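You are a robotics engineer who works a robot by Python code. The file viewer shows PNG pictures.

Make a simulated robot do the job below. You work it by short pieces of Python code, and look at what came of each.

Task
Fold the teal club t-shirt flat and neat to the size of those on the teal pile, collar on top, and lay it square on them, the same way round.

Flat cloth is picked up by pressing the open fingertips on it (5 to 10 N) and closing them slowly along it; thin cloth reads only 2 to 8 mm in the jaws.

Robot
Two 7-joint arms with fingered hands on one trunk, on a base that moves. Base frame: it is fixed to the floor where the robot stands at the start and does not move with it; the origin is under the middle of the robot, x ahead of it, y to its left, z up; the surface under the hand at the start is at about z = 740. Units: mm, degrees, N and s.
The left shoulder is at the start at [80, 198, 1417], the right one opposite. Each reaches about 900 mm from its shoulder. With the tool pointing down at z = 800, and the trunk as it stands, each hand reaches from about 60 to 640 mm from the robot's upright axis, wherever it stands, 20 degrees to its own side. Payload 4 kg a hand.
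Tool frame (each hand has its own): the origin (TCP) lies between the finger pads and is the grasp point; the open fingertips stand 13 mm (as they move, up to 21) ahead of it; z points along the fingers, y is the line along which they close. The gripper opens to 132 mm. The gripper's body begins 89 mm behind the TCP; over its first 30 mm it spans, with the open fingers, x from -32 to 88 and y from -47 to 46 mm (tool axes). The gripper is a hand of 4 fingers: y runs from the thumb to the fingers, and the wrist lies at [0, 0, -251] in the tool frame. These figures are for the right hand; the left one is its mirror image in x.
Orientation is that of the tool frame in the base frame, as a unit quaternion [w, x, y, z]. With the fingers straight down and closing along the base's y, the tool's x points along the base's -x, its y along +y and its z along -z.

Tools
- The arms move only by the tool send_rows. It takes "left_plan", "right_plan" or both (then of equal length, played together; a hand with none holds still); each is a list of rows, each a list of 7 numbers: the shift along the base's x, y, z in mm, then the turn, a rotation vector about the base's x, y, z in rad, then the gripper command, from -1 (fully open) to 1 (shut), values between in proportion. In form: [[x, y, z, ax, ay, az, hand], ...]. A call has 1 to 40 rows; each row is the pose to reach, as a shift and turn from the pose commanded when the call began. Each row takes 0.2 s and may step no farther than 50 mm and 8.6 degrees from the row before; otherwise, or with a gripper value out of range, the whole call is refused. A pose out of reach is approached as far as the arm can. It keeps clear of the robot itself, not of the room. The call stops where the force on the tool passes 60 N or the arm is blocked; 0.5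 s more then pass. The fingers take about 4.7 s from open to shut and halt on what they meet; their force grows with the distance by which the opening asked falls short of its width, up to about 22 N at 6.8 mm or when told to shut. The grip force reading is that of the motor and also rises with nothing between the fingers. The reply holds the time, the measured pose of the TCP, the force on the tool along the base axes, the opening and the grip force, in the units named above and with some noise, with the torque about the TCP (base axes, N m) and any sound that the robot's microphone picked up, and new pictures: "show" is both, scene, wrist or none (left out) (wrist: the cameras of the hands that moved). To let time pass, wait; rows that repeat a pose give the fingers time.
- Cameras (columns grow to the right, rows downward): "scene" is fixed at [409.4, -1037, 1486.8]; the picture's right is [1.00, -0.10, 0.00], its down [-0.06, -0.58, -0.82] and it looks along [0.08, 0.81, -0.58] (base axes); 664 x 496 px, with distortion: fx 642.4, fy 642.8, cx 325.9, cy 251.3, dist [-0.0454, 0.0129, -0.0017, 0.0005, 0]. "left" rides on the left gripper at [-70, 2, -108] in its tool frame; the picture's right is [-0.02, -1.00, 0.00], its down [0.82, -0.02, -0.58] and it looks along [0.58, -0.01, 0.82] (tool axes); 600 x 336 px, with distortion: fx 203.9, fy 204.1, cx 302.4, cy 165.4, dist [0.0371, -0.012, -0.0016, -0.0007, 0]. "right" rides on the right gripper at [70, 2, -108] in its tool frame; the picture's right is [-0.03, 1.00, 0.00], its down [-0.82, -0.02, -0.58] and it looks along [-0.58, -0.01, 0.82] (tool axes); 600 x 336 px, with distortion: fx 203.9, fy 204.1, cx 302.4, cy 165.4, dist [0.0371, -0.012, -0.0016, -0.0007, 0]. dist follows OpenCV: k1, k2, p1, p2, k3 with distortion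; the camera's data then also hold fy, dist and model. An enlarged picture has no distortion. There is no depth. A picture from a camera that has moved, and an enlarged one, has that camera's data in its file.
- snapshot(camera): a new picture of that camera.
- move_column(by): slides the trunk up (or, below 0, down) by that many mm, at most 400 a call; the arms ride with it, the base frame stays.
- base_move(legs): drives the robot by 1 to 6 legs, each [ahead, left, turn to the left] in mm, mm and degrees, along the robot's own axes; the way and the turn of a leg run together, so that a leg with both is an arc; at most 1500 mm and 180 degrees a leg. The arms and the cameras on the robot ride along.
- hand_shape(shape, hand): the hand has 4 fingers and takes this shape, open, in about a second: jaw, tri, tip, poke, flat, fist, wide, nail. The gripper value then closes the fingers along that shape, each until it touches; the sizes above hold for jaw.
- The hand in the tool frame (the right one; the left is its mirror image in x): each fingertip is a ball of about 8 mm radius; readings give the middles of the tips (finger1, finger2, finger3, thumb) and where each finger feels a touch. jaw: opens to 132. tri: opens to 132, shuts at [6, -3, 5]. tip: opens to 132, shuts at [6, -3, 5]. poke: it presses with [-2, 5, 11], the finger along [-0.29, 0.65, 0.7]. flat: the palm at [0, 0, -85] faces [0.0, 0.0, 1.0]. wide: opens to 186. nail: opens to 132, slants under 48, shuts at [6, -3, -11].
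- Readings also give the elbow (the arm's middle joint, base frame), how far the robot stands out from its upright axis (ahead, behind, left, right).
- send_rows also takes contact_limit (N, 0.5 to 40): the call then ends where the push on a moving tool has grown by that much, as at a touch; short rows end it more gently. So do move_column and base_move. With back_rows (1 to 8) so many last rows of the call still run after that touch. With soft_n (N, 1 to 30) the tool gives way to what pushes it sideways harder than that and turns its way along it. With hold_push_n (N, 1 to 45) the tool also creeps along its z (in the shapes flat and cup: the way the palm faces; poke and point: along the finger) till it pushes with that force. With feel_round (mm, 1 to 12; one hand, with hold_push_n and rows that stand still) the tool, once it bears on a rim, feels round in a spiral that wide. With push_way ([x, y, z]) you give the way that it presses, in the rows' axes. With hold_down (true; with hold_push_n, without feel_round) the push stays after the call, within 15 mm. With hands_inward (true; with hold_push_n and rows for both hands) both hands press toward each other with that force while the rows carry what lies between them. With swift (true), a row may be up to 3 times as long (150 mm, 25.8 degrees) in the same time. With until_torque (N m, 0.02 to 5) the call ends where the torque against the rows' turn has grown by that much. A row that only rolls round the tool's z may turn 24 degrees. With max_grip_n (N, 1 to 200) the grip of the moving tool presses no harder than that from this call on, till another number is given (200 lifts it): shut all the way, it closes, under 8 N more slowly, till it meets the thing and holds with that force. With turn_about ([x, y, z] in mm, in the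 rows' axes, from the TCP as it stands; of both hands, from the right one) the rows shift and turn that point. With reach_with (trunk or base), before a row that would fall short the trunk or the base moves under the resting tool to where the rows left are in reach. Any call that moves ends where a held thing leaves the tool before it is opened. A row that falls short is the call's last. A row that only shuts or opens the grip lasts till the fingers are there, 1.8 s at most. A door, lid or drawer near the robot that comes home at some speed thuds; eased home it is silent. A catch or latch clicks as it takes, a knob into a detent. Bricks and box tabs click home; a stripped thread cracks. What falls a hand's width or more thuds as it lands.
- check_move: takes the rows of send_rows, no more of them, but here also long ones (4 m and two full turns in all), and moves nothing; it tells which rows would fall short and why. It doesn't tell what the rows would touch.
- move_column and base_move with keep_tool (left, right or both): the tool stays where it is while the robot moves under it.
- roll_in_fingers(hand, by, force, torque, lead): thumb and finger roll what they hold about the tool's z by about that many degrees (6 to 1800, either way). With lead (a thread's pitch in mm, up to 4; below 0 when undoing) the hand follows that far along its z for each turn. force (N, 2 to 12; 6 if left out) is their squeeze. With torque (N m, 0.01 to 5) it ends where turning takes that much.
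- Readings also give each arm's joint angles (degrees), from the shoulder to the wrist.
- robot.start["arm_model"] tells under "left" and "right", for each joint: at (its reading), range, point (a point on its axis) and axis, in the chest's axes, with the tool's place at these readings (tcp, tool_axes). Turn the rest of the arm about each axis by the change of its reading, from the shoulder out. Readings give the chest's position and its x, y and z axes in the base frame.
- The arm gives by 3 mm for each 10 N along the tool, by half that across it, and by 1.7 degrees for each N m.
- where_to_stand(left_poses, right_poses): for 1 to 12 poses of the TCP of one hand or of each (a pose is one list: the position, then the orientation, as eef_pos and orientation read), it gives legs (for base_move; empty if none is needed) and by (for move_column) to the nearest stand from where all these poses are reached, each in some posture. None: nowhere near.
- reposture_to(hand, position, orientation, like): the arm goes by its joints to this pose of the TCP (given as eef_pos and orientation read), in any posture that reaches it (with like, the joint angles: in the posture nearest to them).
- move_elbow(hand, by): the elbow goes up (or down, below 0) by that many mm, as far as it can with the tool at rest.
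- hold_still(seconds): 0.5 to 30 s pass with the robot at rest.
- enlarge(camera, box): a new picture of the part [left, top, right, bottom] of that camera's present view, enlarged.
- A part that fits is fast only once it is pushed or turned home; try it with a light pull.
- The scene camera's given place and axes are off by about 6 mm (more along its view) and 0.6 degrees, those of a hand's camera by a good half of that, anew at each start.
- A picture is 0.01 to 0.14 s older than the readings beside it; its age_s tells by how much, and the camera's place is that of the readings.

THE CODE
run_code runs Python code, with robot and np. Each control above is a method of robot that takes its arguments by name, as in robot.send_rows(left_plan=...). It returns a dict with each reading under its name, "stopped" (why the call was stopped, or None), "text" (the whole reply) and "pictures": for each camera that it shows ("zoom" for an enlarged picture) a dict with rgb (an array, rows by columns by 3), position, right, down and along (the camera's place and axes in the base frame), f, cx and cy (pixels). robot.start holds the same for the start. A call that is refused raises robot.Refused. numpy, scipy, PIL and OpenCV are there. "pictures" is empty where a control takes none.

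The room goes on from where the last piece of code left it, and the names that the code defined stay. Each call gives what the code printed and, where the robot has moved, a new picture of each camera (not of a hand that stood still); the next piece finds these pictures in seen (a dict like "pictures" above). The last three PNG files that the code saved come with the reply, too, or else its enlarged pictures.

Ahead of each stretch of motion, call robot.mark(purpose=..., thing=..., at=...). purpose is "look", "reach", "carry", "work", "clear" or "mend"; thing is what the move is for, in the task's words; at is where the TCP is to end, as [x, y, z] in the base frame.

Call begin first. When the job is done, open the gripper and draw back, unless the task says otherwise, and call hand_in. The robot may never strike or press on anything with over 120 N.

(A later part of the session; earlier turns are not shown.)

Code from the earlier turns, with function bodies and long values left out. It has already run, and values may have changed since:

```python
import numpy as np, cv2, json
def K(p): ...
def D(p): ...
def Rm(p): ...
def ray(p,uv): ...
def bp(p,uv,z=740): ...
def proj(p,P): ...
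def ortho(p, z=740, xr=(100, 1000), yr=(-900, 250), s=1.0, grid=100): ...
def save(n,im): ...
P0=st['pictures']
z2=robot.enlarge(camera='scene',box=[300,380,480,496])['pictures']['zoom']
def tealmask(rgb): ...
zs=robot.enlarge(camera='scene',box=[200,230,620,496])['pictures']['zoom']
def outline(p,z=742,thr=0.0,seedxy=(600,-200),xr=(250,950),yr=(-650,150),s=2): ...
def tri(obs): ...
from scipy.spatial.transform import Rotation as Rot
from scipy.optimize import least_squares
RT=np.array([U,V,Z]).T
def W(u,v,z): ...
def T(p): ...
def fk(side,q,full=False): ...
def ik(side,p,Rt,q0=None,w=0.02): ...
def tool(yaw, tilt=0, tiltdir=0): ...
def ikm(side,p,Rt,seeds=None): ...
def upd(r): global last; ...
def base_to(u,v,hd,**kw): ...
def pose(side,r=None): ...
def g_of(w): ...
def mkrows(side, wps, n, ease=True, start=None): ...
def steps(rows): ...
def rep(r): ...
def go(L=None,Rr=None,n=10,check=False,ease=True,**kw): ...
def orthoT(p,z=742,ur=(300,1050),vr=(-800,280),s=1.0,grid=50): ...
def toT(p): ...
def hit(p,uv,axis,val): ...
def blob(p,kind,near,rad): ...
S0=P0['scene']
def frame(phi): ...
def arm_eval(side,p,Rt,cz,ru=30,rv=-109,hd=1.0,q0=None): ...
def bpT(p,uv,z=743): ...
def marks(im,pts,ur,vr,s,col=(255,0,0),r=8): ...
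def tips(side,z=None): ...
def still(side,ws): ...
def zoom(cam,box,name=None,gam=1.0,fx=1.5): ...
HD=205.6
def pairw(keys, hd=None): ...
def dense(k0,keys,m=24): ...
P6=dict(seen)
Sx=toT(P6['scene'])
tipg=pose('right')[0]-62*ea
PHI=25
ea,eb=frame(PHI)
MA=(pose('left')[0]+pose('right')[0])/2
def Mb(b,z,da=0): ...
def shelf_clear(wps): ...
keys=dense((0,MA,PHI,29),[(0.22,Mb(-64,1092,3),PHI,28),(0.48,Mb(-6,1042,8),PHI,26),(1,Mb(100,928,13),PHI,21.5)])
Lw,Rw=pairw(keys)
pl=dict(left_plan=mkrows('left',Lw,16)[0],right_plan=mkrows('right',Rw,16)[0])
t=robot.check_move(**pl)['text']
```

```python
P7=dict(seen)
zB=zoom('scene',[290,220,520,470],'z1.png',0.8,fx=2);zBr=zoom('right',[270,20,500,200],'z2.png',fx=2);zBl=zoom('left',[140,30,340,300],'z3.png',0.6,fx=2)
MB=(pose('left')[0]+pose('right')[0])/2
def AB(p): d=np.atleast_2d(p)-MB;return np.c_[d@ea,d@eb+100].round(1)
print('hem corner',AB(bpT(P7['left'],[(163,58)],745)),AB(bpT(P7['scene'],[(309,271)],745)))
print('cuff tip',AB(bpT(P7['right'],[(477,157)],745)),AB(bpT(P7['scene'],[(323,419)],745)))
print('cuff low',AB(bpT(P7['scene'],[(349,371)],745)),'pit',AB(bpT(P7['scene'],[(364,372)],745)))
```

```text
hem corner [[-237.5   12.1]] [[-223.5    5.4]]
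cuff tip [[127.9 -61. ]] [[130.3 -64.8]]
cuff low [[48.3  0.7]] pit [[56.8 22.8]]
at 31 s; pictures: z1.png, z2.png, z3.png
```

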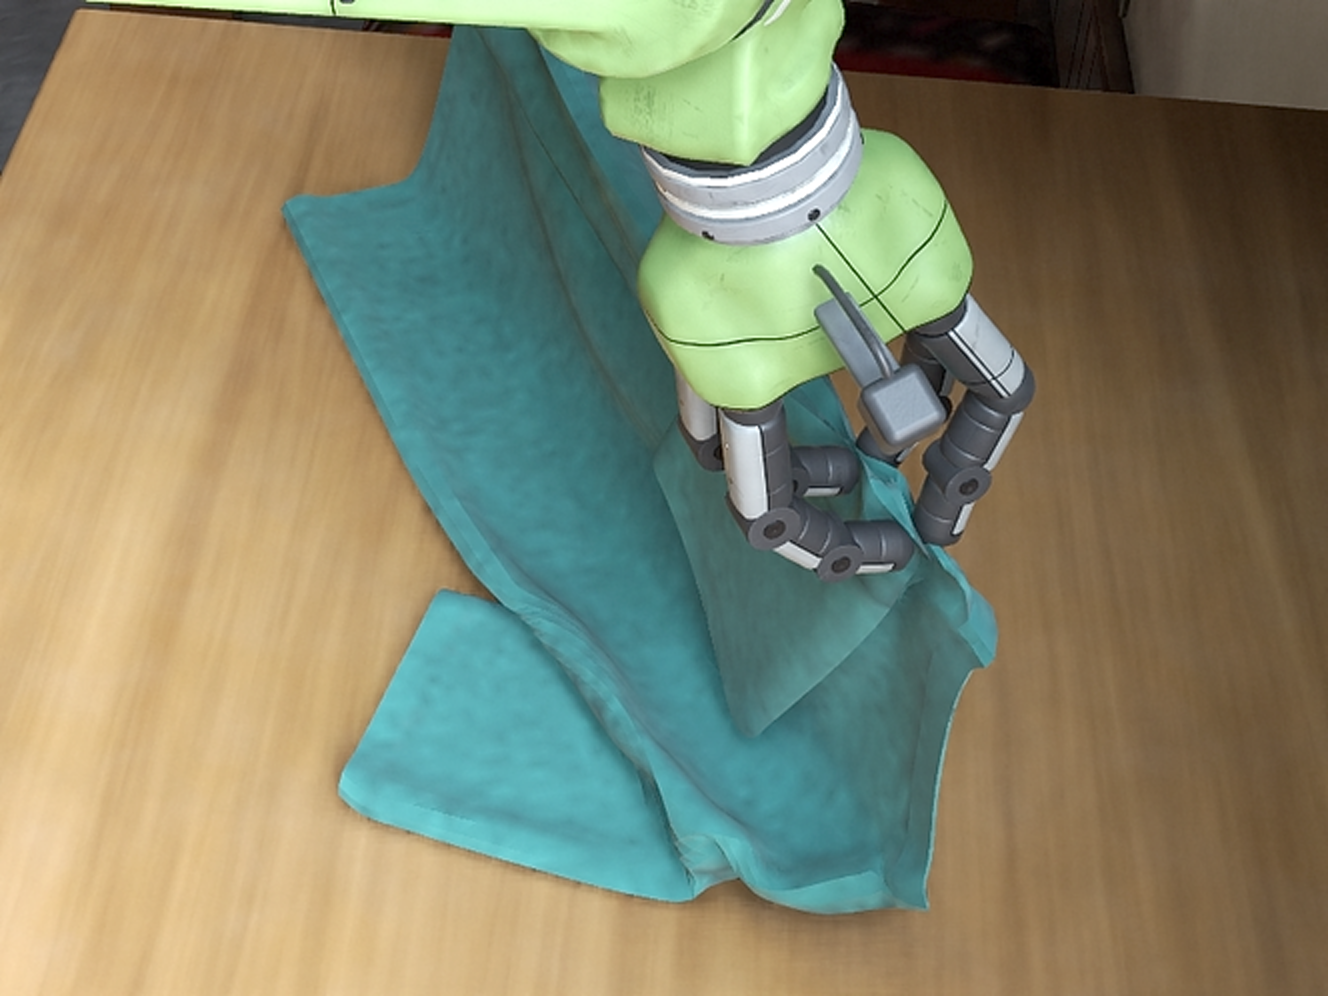

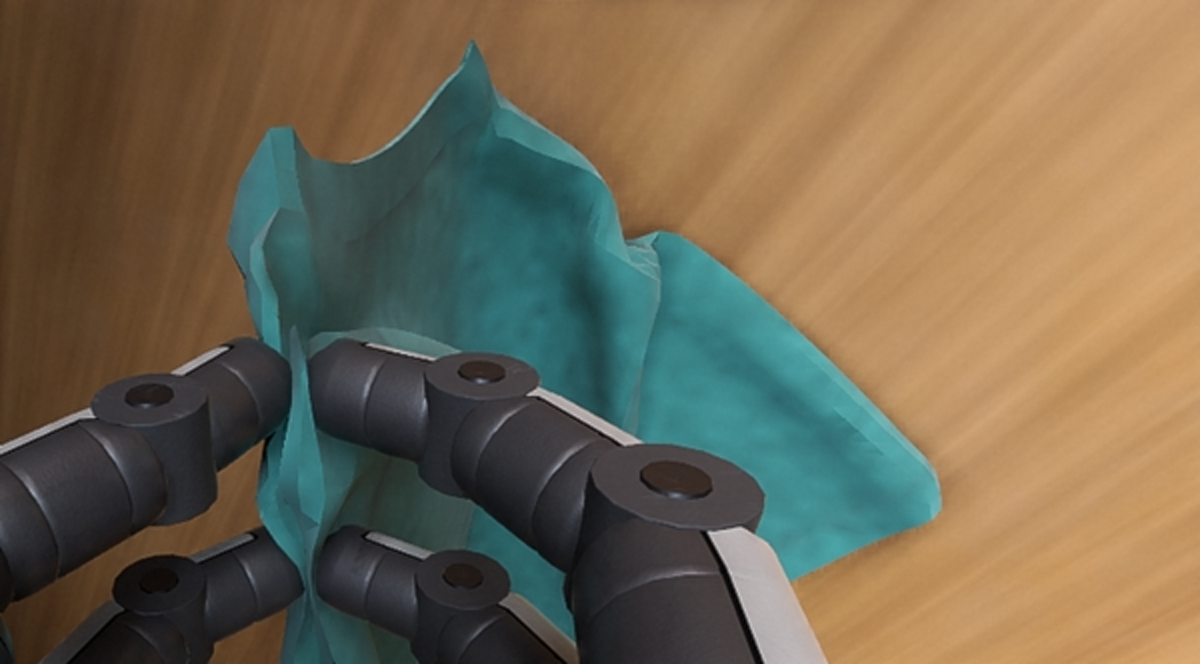

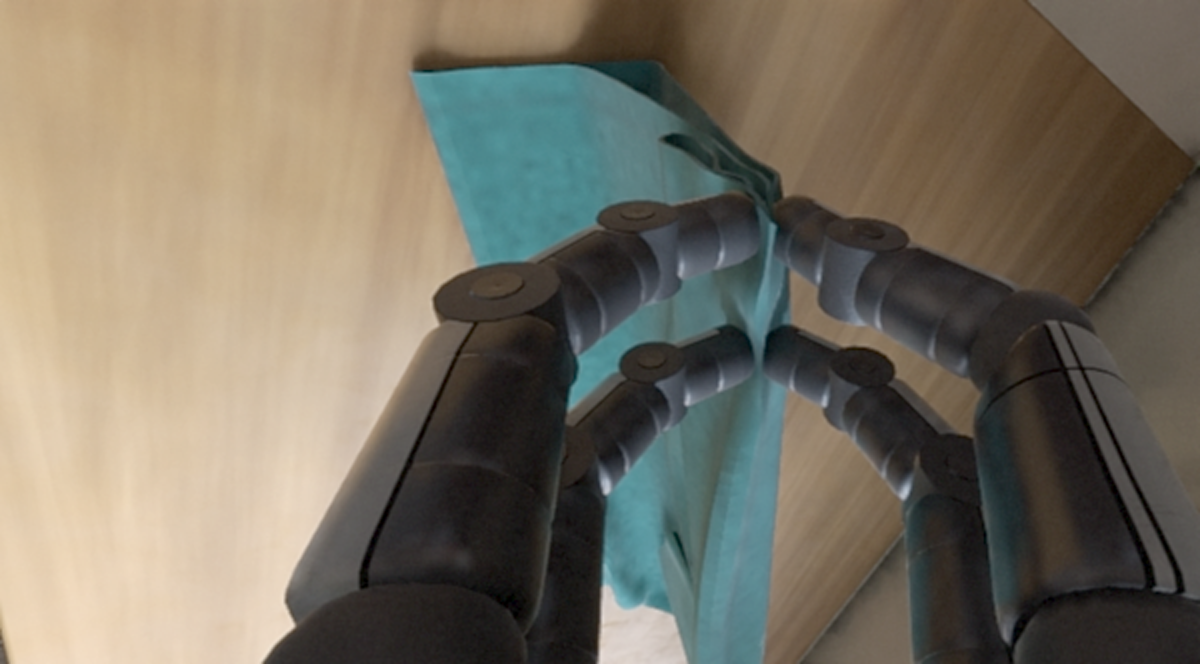

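```python
PHI=22;ea,eb=frame(PHI)
MA=np.array([359,8,1114.])+HD*ea
keys=dense((0,MB,25,21.5),[(0.5,(MB+MA)/2+[0,-4,14],24,26),(1,MA,PHI,29)])
Lw,Rw=pairw(keys)
print(Rw[-1][1],shelf_clear(Rw))
pl=dict(left_plan=mkrows('left',Lw,16)[0],right_plan=mkrows('right',Rw,16)[0])
t=robot.check_move(**pl)['text'];print(t)
if 'every row is in reach' in t and shelf_clear(Rw)>=20:
    robot.mark(purpose='mend',thing='teal club t-shirt, pleat at the sleeve',at=W(*Rw[-1][1]).round().tolist())
    r=go(Lw,Rw,16)
```

```text
[ 513.03823121 -373.258001   1114.        ] 25
every row is in reach
left fingertips at the last pose, as now bent (base frame): [[342.0, -66.0, 1108.0], [346.0, -102.0, 1108.0], [360.0, -100.0, 1115.0], [356.0, -65.0, 1115.0]]
right fingertips at the last pose, as now bent (base frame): [[398.0, -511.0, 1109.0], [393.0, -475.0, 1108.0], [407.0, -474.0, 1116.0], [412.0, -510.0, 1117.0]]
stopped: None clock 35.5
  left [ 358.5    8.6 1113.9] z [ 0.45  0.18 -0.87] x [ 0.37 -0.93  0.  ] F [ 1.3 -1.3  0. ] w 5.9 gf 21.5 q [-44. -51.  60. 122.  87. 153. -16.]
  right [ 513.  -373.4 1115.5] z [ 0.45  0.18 -0.88] x [ 0.37 -0.93 -0.  ] F [ 1.4 -1.8 -1.5] w 10.1 gf 21.8 q [ 22. -18.  50. 104. 141. 148. -91.]
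  chest [  33. -110. 1426.]
  > left joints allow a turn about the tool's z of: [170.0, -200.0]
  > right joints allow a turn about the tool's z of: [270.0, -90.0]
at 36 s; pictures: scene, right, left
```

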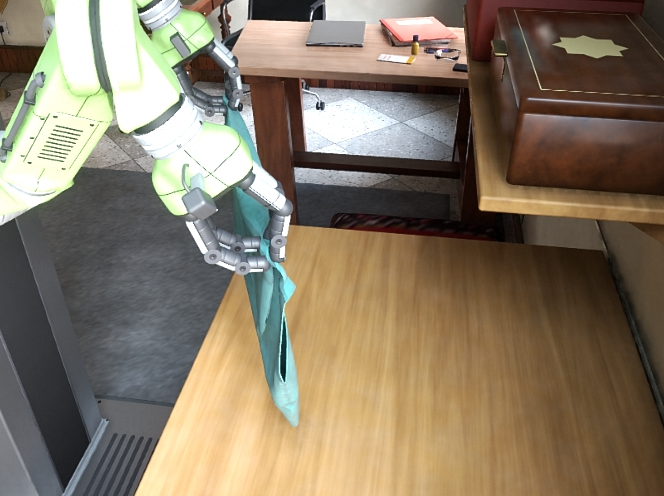

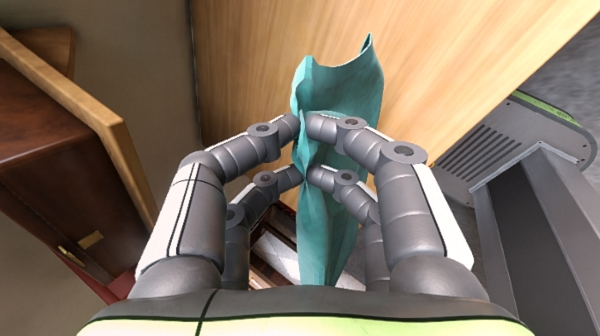

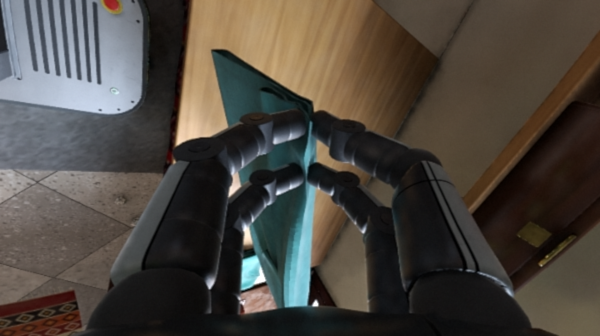

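```python
P8=dict(seen)
MA=(pose('left')[0]+pose('right')[0])/2
zA=zoom('scene',[220,300,380,450],'z1.png',0.8,fx=1.5)
def AB(p,M=None): d=np.atleast_2d(p)-(MA if M is None else M);return np.c_[d@ea,d@eb,np.atleast_2d(p)[:,2]].round(1)
m=tealmask(zA['rgb'])>0.05
yy,xx=np.nonzero(m);i=yy.argmax();tp=(xx[yy>=yy.max()-1].mean(),yy.max());print(tp)
for z in [742,750,760,770]: print(AB(bpT(zA,[tp],z)))
X,e=tri([(P8['scene'],(281,382)),(P8['right'],(371,33))]);print('far neck point',AB(T(X)),e)
print('hem corner',AB(bpT(P8['left'],[(213,50)],855)))
```

```text
(np.float64(327.7142857142857), np.int64(414))
[[140.1  36.6 742. ]]
[[146.6  35.6 750. ]]
[[154.8  34.3 760. ]]
[[162.9  33.  770. ]]
far neck point [[262.9   1.1 969.3]] [1.5, 1.5]
hem corner [[-237.3   -3.   855. ]]
at 36 s; pictures: z1.png
```

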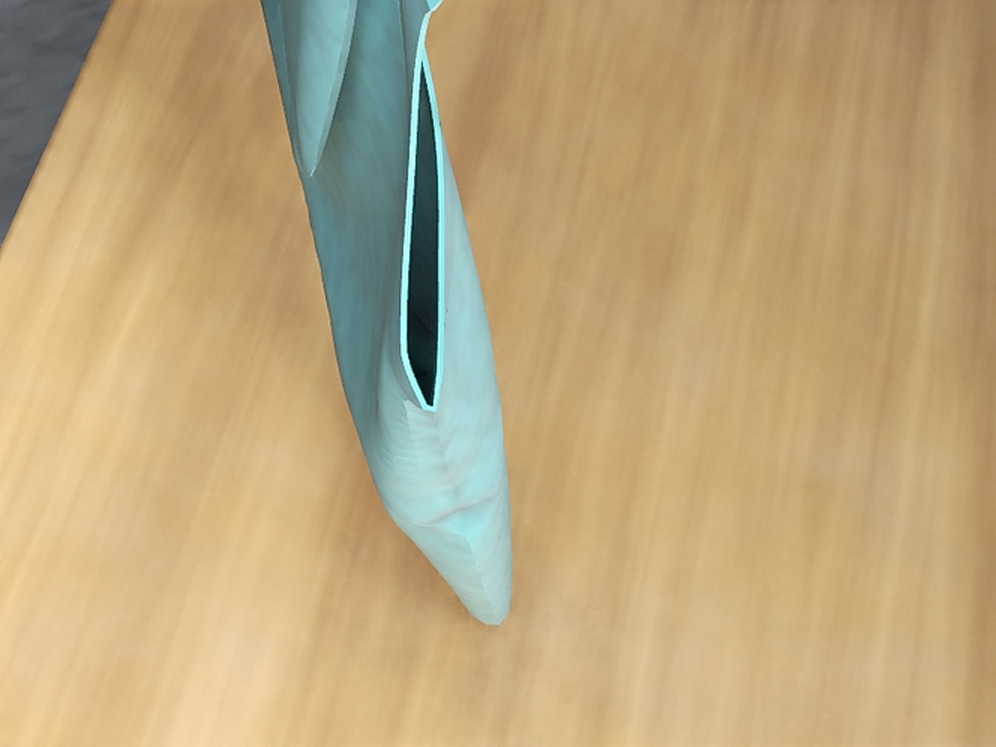

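```python
def Mb(b,z,da=0):
    m=MA+b*eb+da*ea;m[2]=z;return m
keys=dense((0,MA,PHI,29),[(0.13,Mb(38,1102,1),PHI,28.5),(0.33,Mb(102,1084,3),PHI,28),(0.54,Mb(152,1042,5),PHI,26),(0.68,Mb(178,1003,6),PHI,25),(1,Mb(238,926,7),PHI,21.5)])
Lw,Rw=pairw(keys)
print(Rw[-1][1],shelf_clear(Rw))
pl=dict(left_plan=mkrows('left',Lw,20)[0],right_plan=mkrows('right',Rw,20)[0])
t=robot.check_move(**pl)['text'];print(t)
if 'every row is in reach' in t and shelf_clear(Rw)>=20:
    robot.mark(purpose='work',thing='teal club t-shirt, fold the sides under',at=W(*Rw[-1][1]).round().tolist())
    r=go(Lw,Rw,20)
```

```text
[ 736.07158742 -290.40248165  926.        ] 27
every row is in reach
left fingertips at the last pose, as now bent (base frame): [[578.0, -44.0, 921.0], [583.0, -80.0, 921.0], [597.0, -78.0, 926.0], [593.0, -42.0, 926.0]]
right fingertips at the last pose, as now bent (base frame): [[634.0, -488.0, 920.0], [629.0, -452.0, 919.0], [644.0, -450.0, 925.0], [649.0, -487.0, 926.0]]
stopped: None clock 41.4
  left [582.5  91.1 926. ] z [ 0.34  0.13 -0.93] x [ 0.38 -0.93  0.  ] F [ 1.1 -0.3  0.3] w 5.9 gf 22.5 q [ -6.  -3.  23.  86. 138. 105.  -7.]
  right [ 736.8 -290.4  924.3] z [ 0.34  0.14 -0.93] x [ 0.37 -0.93 -0.  ] F [1.1 0.2 0.1] w 10.1 gf 21.7 q [  3.  32.   8.  52. 164.  87. -51.]
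  chest [  36. -110. 1426.]
  > left joints allow a turn about the tool's z of: [170.0, -180.0]
  > right joints allow a turn about the tool's z of: [220.0, -120.0]
at 42 s; pictures: scene, right, left
```

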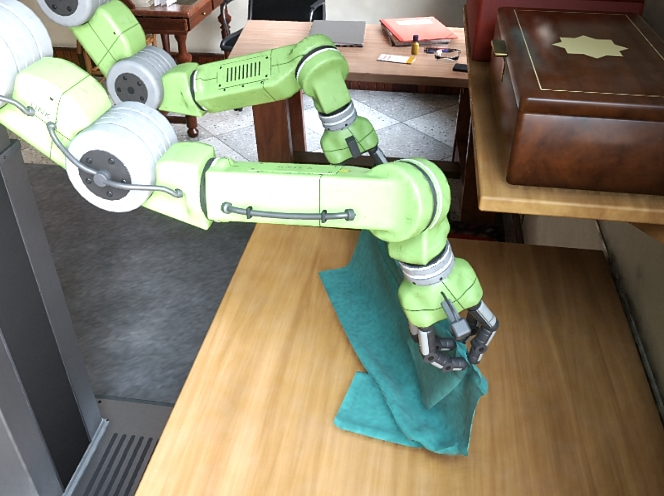

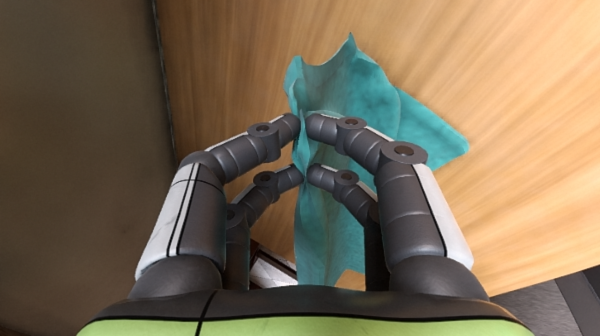

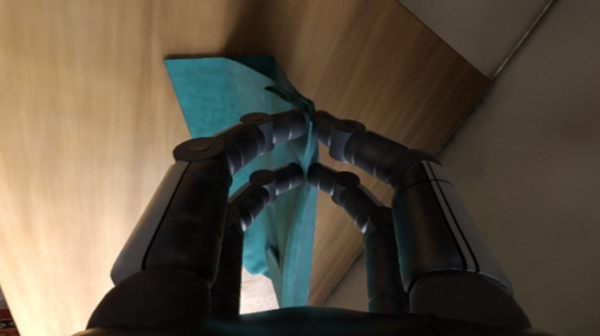

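```python
P9=dict(seen)
zB=zoom('scene',[290,220,520,470],'z1.png',0.8,fx=2);zBr=zoom('right',[270,20,500,200],'z2.png',fx=2)
MB=(pose('left')[0]+pose('right')[0])/2
print('hands',AB(MB))
print('hem corner',AB(bpT(P9['left'],[(164,59)],745)),AB(bpT(P9['scene'],[(319,272)],745)))
print('cuff tip',AB(bpT(P9['right'],[(470,148)],745)),AB(bpT(P9['scene'],[(334,424)],745)))
print('cuff low',AB(bpT(P9['scene'],[(356,372)],745)),'pit',AB(bpT(P9['scene'],[(368,373)],745)))
save('o1.png',orthoT(zB,745,(420,800),(-400,160),2))
```

```text
hands [[  7.1 238.6 925.2]]
hem corner [[-229.6  150.3  745. ]] [[-210.4  142.8  745. ]]
cuff tip [[146.6  89.5 745. ]] [[151.8  86.8 745. ]]
cuff low [[ 58.4 144.5 745. ]] pit [[ 64.7 162.5 745. ]]
at 42 s; pictures: z1.png, z2.png, o1.png
```

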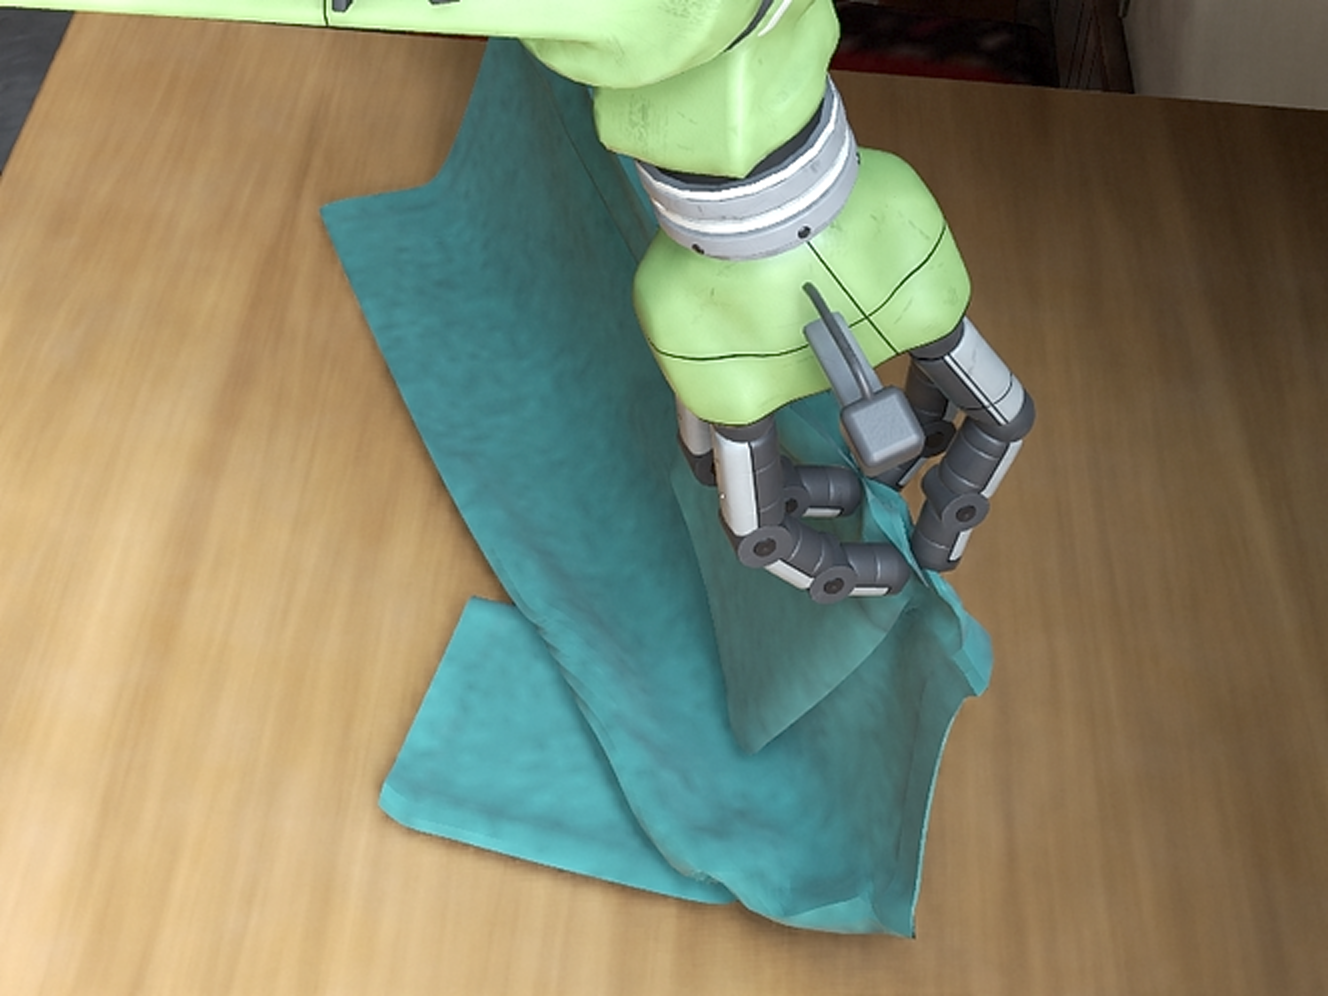

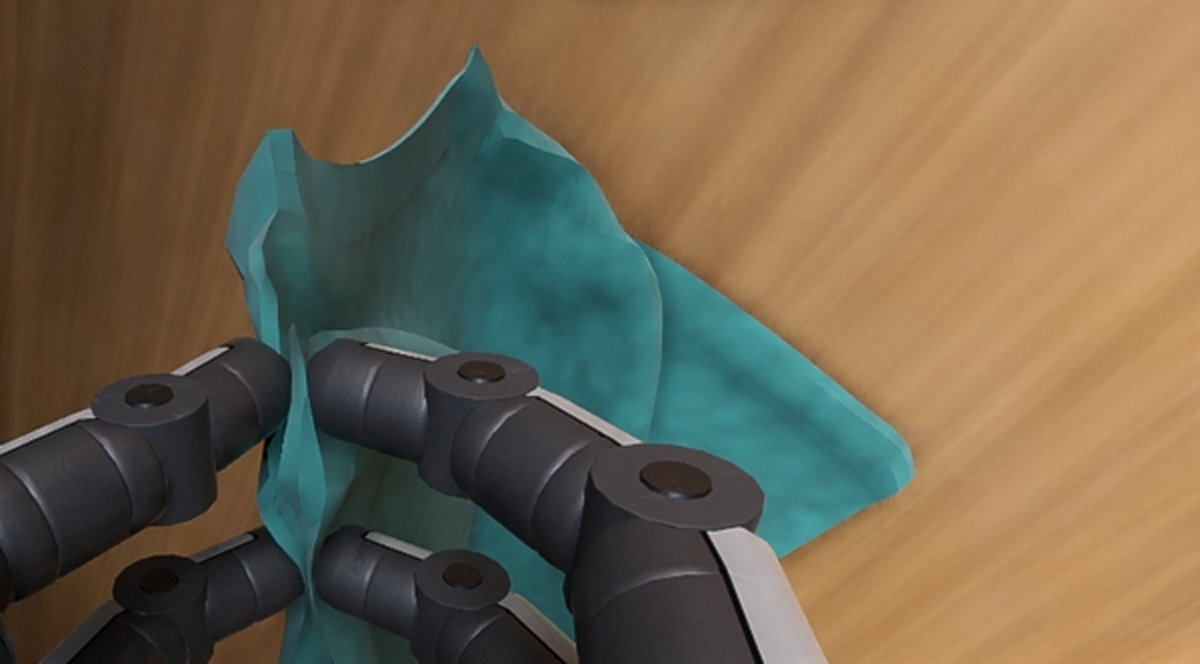

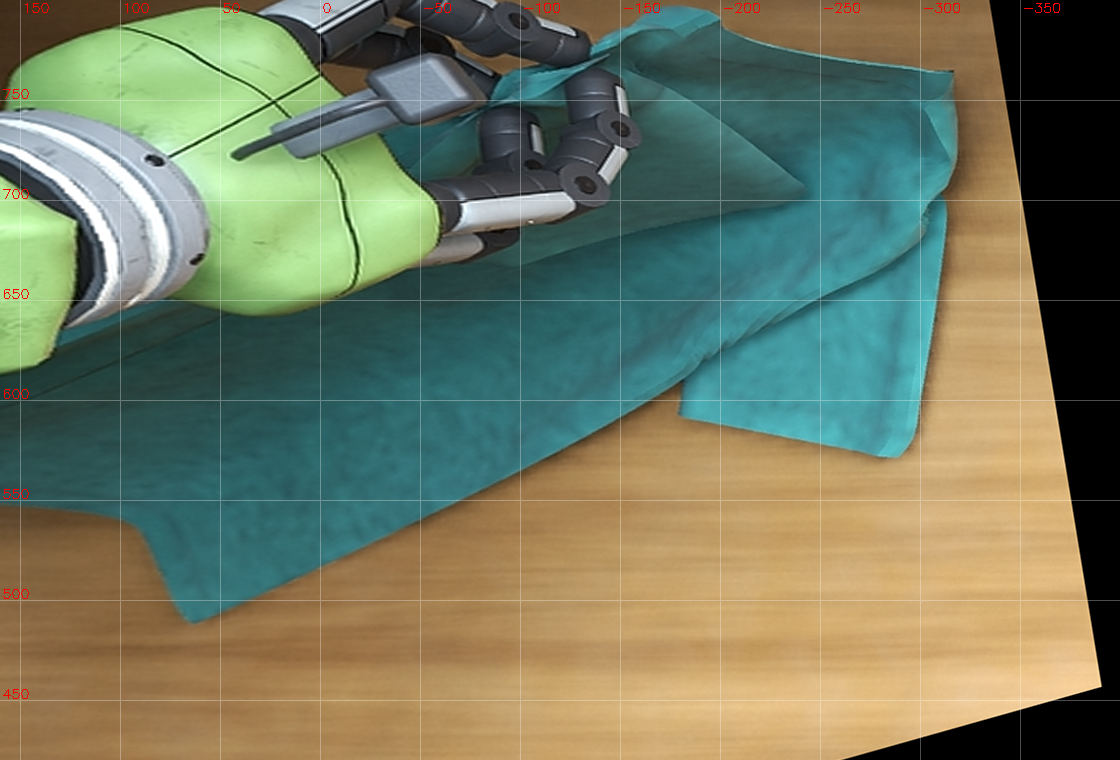

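```python
# correspondences: table-frame point (from the close hand cameras) <-> scene rays
def n_of(p,uv):
    r=ray(p,[uv])[0];c=Rm(p)@r;return c[:2]/c[2]
def from_o(xy,z=742): return n_of(zs,proj(zs,[[*xy,z]])[0])
cor=[((597.8,-355.2,743.5),n_of(z2,(172,356)),1.5),((710.5,-362,743.5),n_of(z2,(477,413)),1.5),
     ((509,157.5,743.5),from_o((525,8.5)),2),((487.7,-144,743.5),from_o((434,-267)),3),
     (tuple(bpT(P9['left'],[(164,59)],745)[0]),n_of(zB,(160,104)),2.5),(tuple(T(bp(P0['left'],[(195,126.5)],740)[0])),n_of(S0,(257,222.5)),4),
     (tuple(bpT(zBr,[(456,236)],745)[0]),n_of(zB,(190,402)),3),(tuple(T([861.5,-94,742])),from_o((866,-99)),6)]
S0T=toT(S0)
def camadj(x):
    Rr=Rot.from_rotvec(x[3:]).as_matrix();return S0T['position']+x[:3],Rm(S0T)@Rr.T
def res(x):
    o,Rc=camadj(x);out=[]
    for X,n,sg in cor:
        c=Rc@(np.array(X)-o);out+=list((c[:2]/c[2]-n)*c[2]/sg)
    return np.r_[out,x[:3]/7,np.degrees(x[3:])/0.6]
sol=least_squares(res,np.zeros(6));print(sol.x[:3].round(1),np.degrees(sol.x[3:]).round(2),res(sol.x).round(1))
SO,SR=camadj(sol.x)
def fixS(p):
    q=dict(p);q['position']=RT@SO
    for k,v in zip(['right','down','along'],SR): q[k]=RT@v
    return q
zBf=fixS(zB)
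print('side edge',AB(bpT(zBf,[(160,104),(190,170),(222,240),(255,298),(268,313)],747)))
X,e=tri([(zBf,(456,468)),(zBr,(237,23))]);print('far neck point',AB(T(X)),e)
X,e=tri([(zBf,(367,450)),(zBr,(318,120))]);print('shoulder seam',AB(T(X)),e)
X,e=tri([(zBf,(491,347)),(zBr,(143,65))]);print('near neck point',AB(T(X)),e)
for z in [755,770,785]: print('upper sleeve tip',AB(bpT(zBf,[(376,375)],z)))
```

```text
[-2.9 -3.2 -3. ] [ 0.53  0.49 -0.69] [-0.6  0.5 -0.4 -0.3  0.7 -0.1 -0.2  1.5  0.1 -1.8  0.6 -0.1  1.2  0.8
 -1.7  0.3 -0.4 -0.5 -0.4  0.9  0.8 -1.2]
side edge [[-219.5  147.7  747. ]
 [-115.   151.8  747. ]
 [ -18.4  155.8  747. ]
 [  53.6  163.7  747. ]
 [  71.8  169.1  747. ]]
far neck point [[269.  240.4 782.3]] [2.3, 2.3]
shoulder seam [[218.3 193.9 754.2]] [2.9, 2.9]
near neck point [[263.9 251.2 890.4]] [1.5, 1.5]
upper sleeve tip [[158.6 226.2 755. ]]
upper sleeve tip [[170.7 220.2 770. ]]
upper sleeve tip [[182.9 214.2 785. ]]
at 42 s; pictures: none, as the robot has not moved
```

```python
for tl in [18,14,10]:
    keys=dense((0,MB,PHI,21.5),[(0.16,Mb(212,922,7),PHI+0.3,21),(0.36,Mb(187,893,7),PHI+0.7,20),(0.64,Mb(148,843,7),PHI+1.2,(20+tl)/2),(1,Mb(98,790,7),PHI+1.7,tl)])
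    Lw,Rw=pairw(keys)
    pl=dict(left_plan=mkrows('left',Lw,16)[0],right_plan=mkrows('right',Rw,16)[0])
    print(tl,shelf_clear(Rw),robot.check_move(**pl)['text'].split('\n')[0])
    Lw2,Rw2=pairw([(1,Mb(73,770,7),PHI+1.7,tl,None)])
    pl=dict(left_plan=mkrows('left',Lw2,16)[0],right_plan=mkrows('right',Rw2,16)[0])
    print('   end',robot.check_move(**pl)['text'].split('\n')[0])
```

```text
18 32 right hand would fall short: row 11, 12, 13, 14, 15, 16 (row 11: joint 5 at its end (1 is at the shoulder); short by 16.0 mm and 0.0 degrees; another posture of the arm reaches the last pose; with reach_with the robot looks for a place from which the rows are in reach)
   end right hand would fall short: row 8, 10, 11, 12, 13, 14, 15, 16 (row 8: joint 5 at its end (1 is at the shoulder); short by 9.0 mm and 0.0 degrees; another posture of the arm reaches the last pose; with reach_with the robot looks for a place from which the rows are in reach)
14 32 every row is in reach
   end right hand would fall short: row 14 (row 14: joint 5 at its end (1 is at the shoulder); short by 11.0 mm and 0.0 degrees; another posture of the arm reaches the last pose; with reach_with the robot looks for a place from which the rows are in reach)
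10 32 every row is in reach
   end every row is in reach
at 42 s; pictures: scene
```

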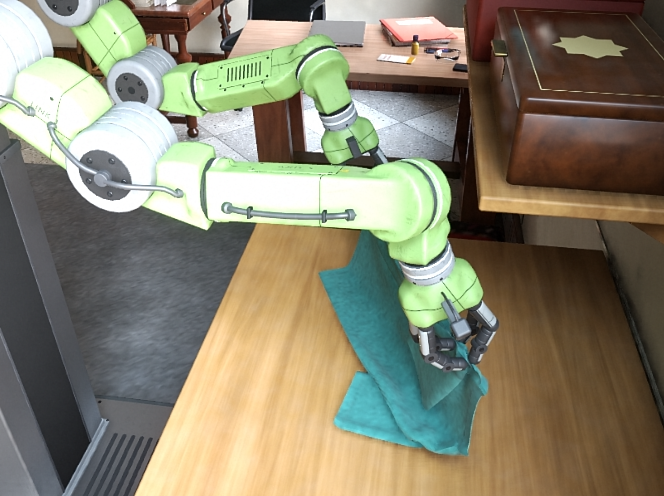

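```python
tl=12
keys=dense((0,MB,PHI,21.5),[(0.16,Mb(212,922,7),PHI+0.3,21),(0.36,Mb(187,893,7),PHI+0.7,19),(0.64,Mb(148,843,7),PHI+1.2,15.5),(1,Mb(96,788,7),PHI+1.7,tl)])
Lw,Rw=pairw(keys)
robot.mark(purpose='work',thing='teal club t-shirt, fold the sides under',at=W(*Rw[-1][1]).round().tolist())
r=go(Lw,Rw,16)
```

```text
stopped: None clock 45.8
  left [444.6  34.8 789.1] z [ 0.19  0.08 -0.98] x [ 0.4  -0.92 -0.  ] F [ 2.  -1.1  0.7] w 5.6 gf 22.3 q [-16. -14.  13.  86. 145.  91.  12.]
  right [ 609.7 -341.8  789.4] z [ 0.19  0.08 -0.98] x [ 0.4  -0.92  0.  ] F [ 2.2 -0.5  0.4] w 10.1 gf 22.1 q [  8.  19.   5.  56. 163.  82. -56.]
  chest [  34. -110. 1426.]
  > left joints allow a turn about the tool's z of: [180.0, -160.0]
  > right joints allow a turn about the tool's z of: [220.0, -110.0]
at 46 s; pictures: scene, right, left
```

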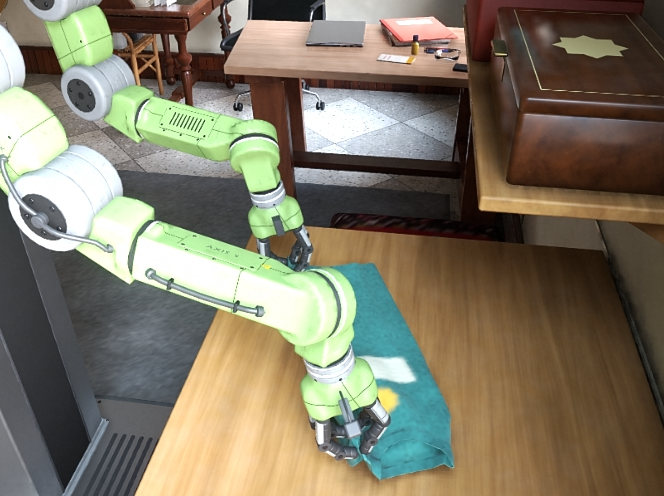

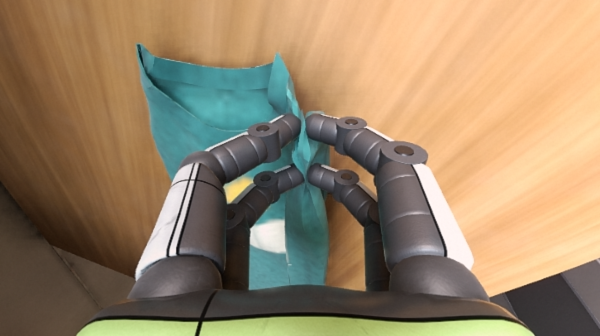

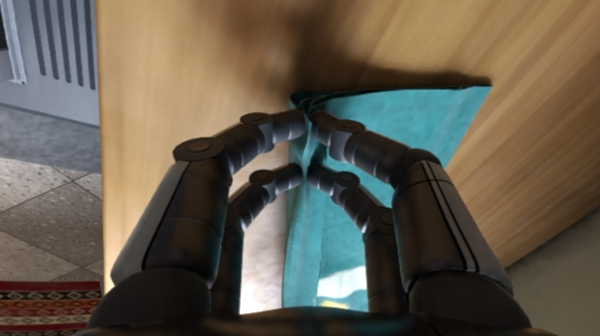

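```python
P10=dict(seen)
zC=fixS(zoom('scene',[290,240,500,496],'z1.png',0.8,fx=2));zCr=zoom('right',[110,20,370,290],'z2.png',fx=2);zCl=zoom('left',[260,60,520,220],'z3.png',0.6,fx=2)
Sf=fixS(P10['scene'])
print('hands',AB(pose('left')[0]),AB(pose('right')[0]))
print('far fold',AB(bpT(Sf,[(375,264),(398,311),(420,352),(438,388),(450,413),(451,440),(454,466)],752)))
print('hem far corner',AB(bpT(P10['left'],[(492,86)],752)))
print('sun',AB(bpT(Sf,[(386,398)],757)),'book far corners',AB(bpT(Sf,[(416,381),(405,358)],757)))
X,e=tri([(Sf,(454,467)),(P10['right'],(138,43))]);print('far neck',AB(T(X)),e)
X,e=tri([(Sf,(380,479)),(P10['right'],(277,53))]);print('near neck',AB(T(X)),e)
```

```text
hands [[-198.1   89.5  789.1]] [[212.9 101.6 789.4]]
far fold [[-214.3  258.8  752. ]
 [ -69.   256.9  752. ]
 [  38.3  258.5  752. ]
 [ 119.9  257.8  752. ]
 [ 170.7  256.7  752. ]
 [ 217.2  239.2  752. ]
 [ 259.1  226.3  752. ]]
hem far corner [[-231.1  256.2  752. ]]
sun [[124.4 172.6 757. ]] book far corners [[102.3 228.1 757. ]
 [ 50.4 228.2 757. ]]
far neck [[267.1 221.8 759.9]] [1.1, 1.1]
near neck [[267.6 119.  771.6]] [1.0, 1.0]
at 46 s; pictures: z1.png, z2.png, z3.png
```

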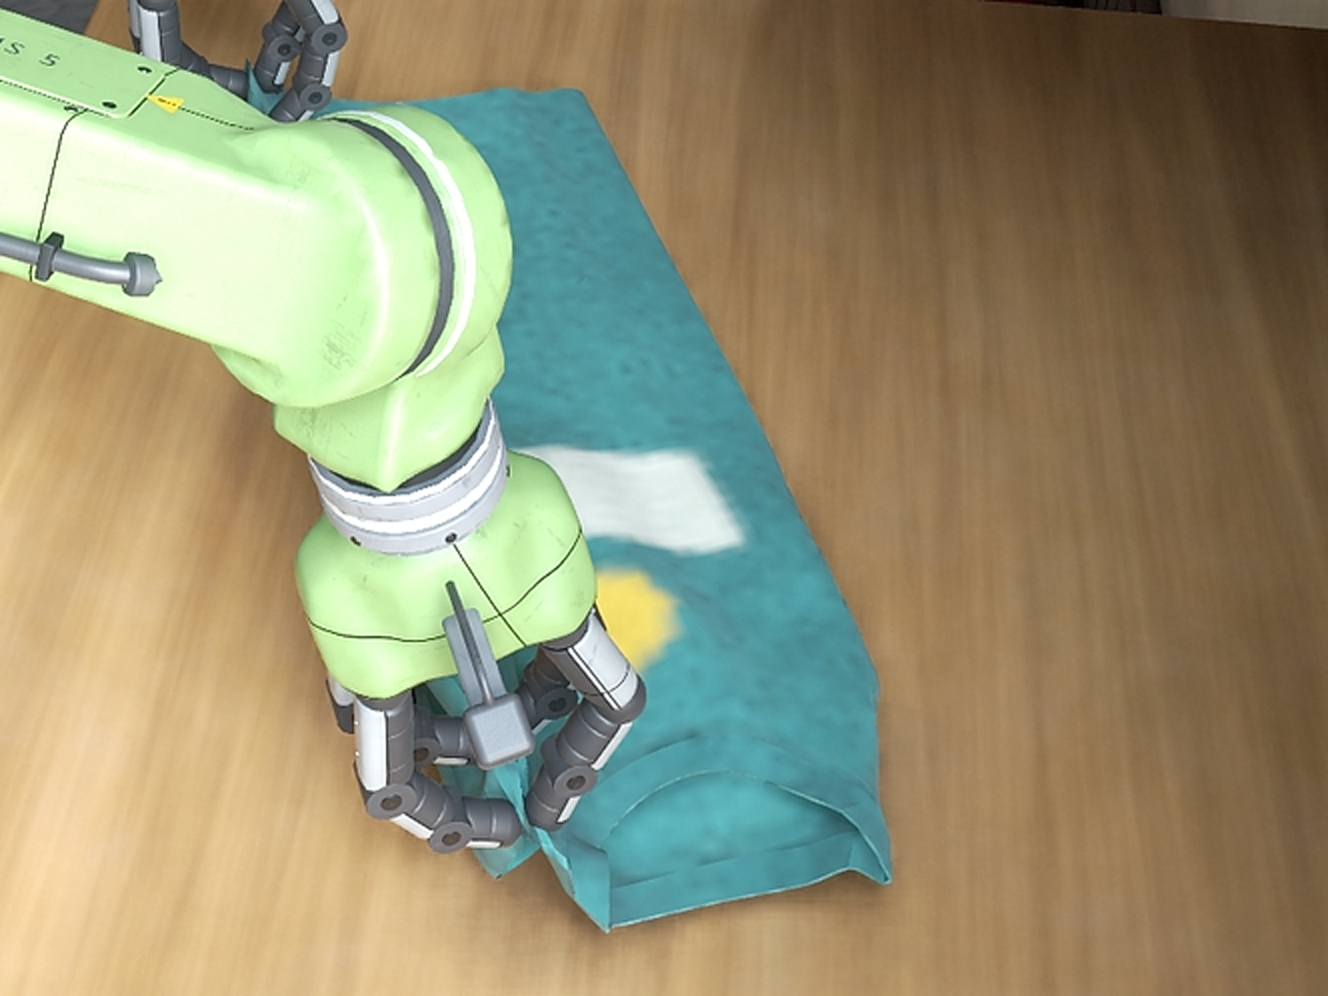

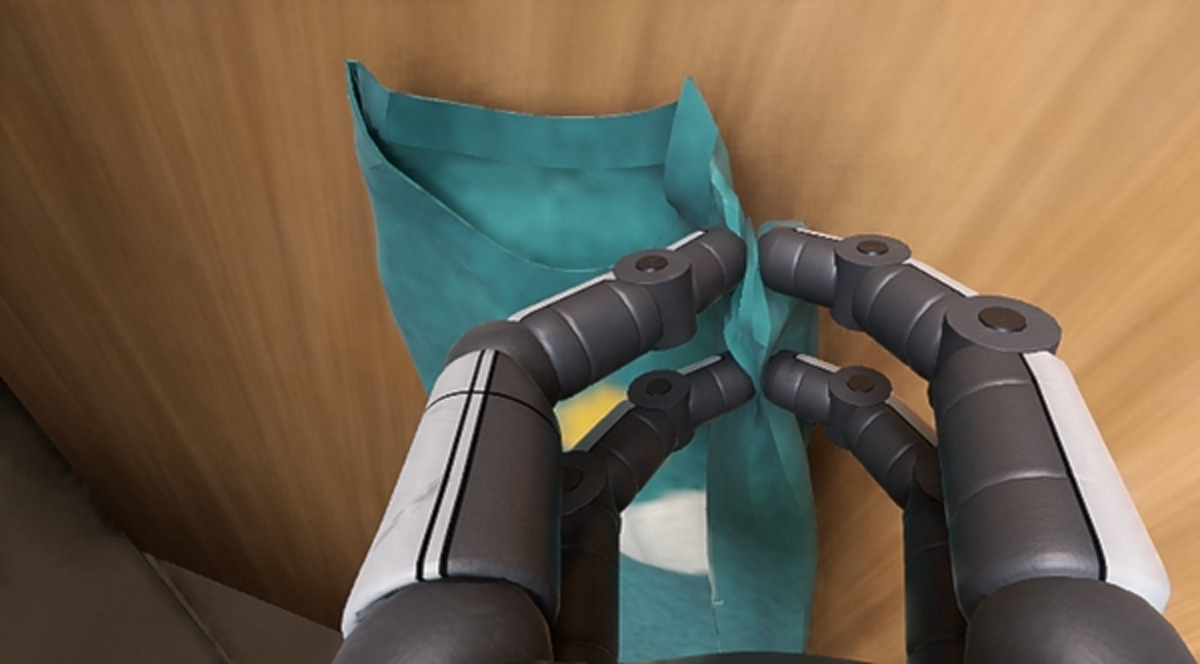

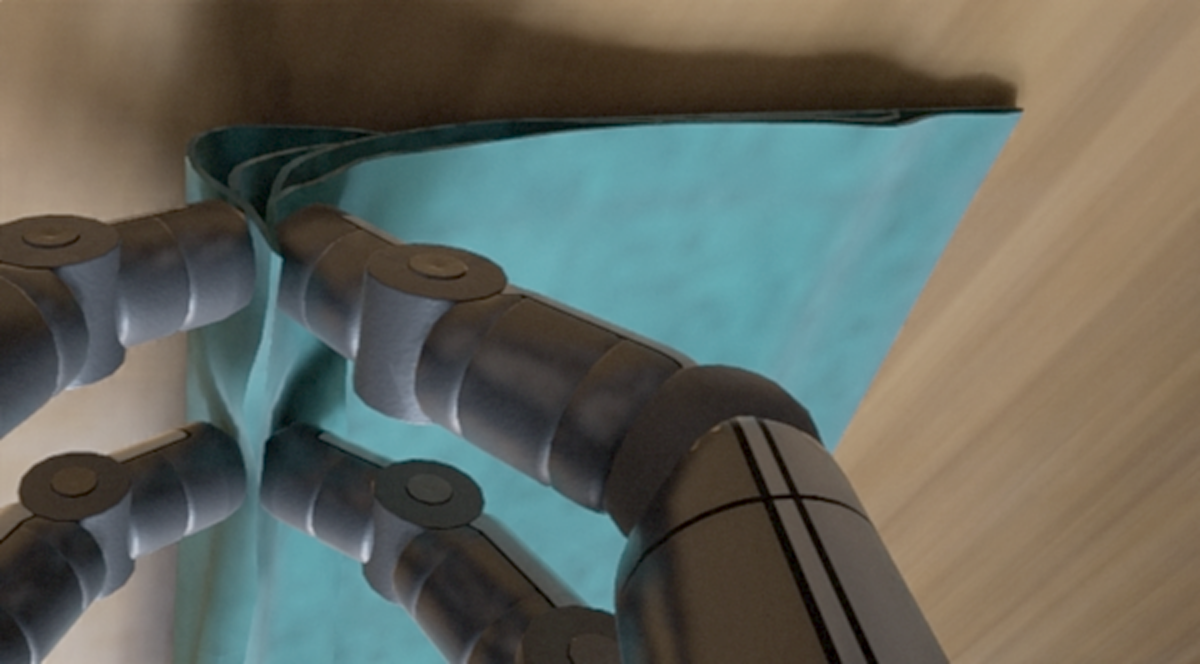

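```python
MC=(pose('left')[0]+pose('right')[0])/2
keys=[(1,Mb(89,770,7),PHI+1.3,11,None)]
Lw,Rw=pairw(keys)
r=go(Lw,Rw,3)
keys=[(0.45,Mb(76,772,7),PHI+1.3,11,28),(0.7,Mb(52,786,7),PHI+1.3,10,44),(1,Mb(45,850,7),PHI+1.3,6,60)]
Lw,Rw=pairw(keys)
robot.mark(purpose='clear',thing='teal club t-shirt',at=W(*Rw[-1][1]).round().tolist())
r=go(Lw,Rw,13,ease=False)
```

```text
stopped: None clock 47.2
  left [439.4  33.6 769.6] z [ 0.18  0.08 -0.98] x [ 0.4  -0.92 -0.  ] F [ 1.6 -0.5  0.8] w 5.6 gf 22.0 q [-16. -12.  11.  84. 147.  87.  15.]
  right [ 602.1 -344.4  769.5] z [ 0.17  0.07 -0.98] x [ 0.39 -0.92  0.  ] F [ 1.3 -1.2 -0.9] w 10.1 gf 22.1 q [  8.  20.   3.  52. 164.  78. -54.]
  chest [  34. -110. 1426.]
  > left joints allow a turn about the tool's z of: [180.0, -160.0]
  > right joints allow a turn about the tool's z of: [220.0, -110.0]
stopped: None clock 50.4
  left [399.1  16.1 850.2] z [ 0.1   0.04 -0.99] x [ 0.39 -0.92 -0.  ] F [ 0.8 -0.9 -0.1] w 59.1 gf 0.0 q [-18. -22.  22.  97. 140. 112.   4.]
  right [ 561.9 -360.6  850.3] z [ 0.1   0.04 -0.99] x [ 0.39 -0.92 -0.  ] F [ 2.  -0.1 -1.6] w 59.5 gf 0.2 q [ 10.   7.  16.  70. 149. 107. -66.]
  chest [  34. -110. 1426.]
  > left joints allow a turn about the tool's z of: [180.0, -170.0]
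  > right joints allow a turn about the tool's z of: [240.0, -100.0]
at 50 s; pictures: scene, right, left
```

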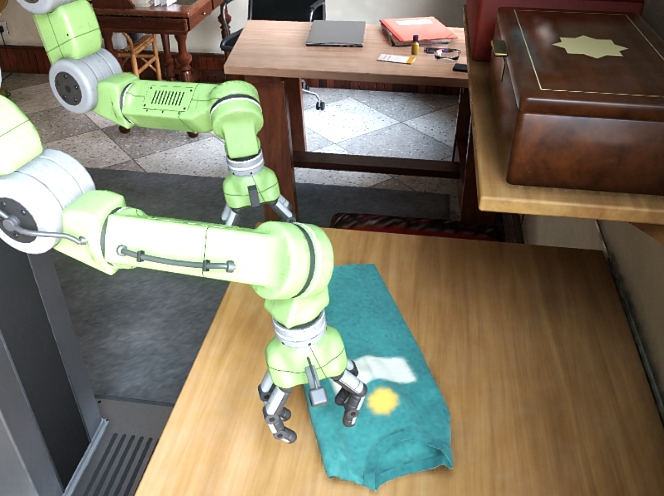

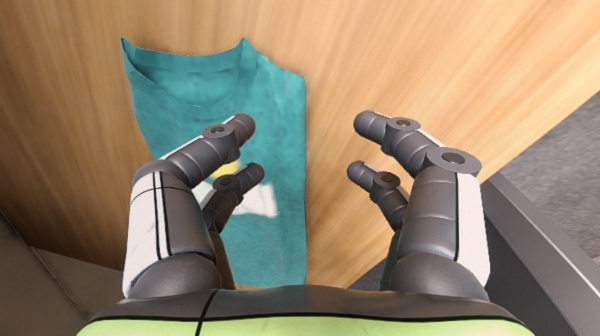

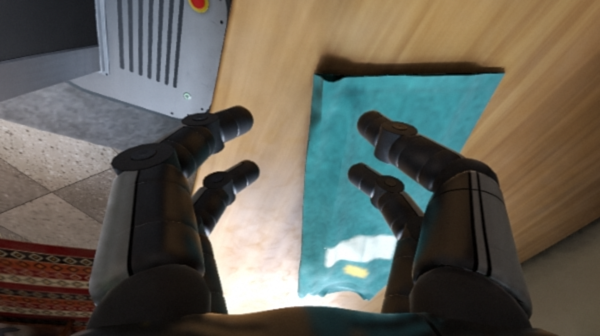

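```python
P11=dict(seen)
def orthoF(p,O,phi,z,ar,br,s=2,grid=20):
    # frame at O: picture up = +b, right = +a
    a_,b_=frame(phi);Rf=np.array([b_,-a_,[0,0,1.]]);q=toT(p)
    q['position']=Rf@(q['position']-[O[0],O[1],0])
    for k in ['right','down','along']: q[k]=Rf@q[k]
    return ortho(q,z,br,(-ar[1],-ar[0]),s,grid)
zD=fixS(zoom('scene',[280,250,480,496]));zDr=zoom('right',[100,20,340,290]);zDl=zoom('left',[280,50,520,310])
save('o1.png',orthoF(zD,MA,PHI,752,(-260,300),(20,300),2.5))
save('o2.png',orthoF(zDr,MA,PHI,752,(-260,300),(20,300),2.5))
save('o3.png',orthoF(zDl,MA,PHI,752,(-260,300),(20,300),2.5))
```

```text
at 50 s; pictures: o1.png, o2.png, o3.png
```

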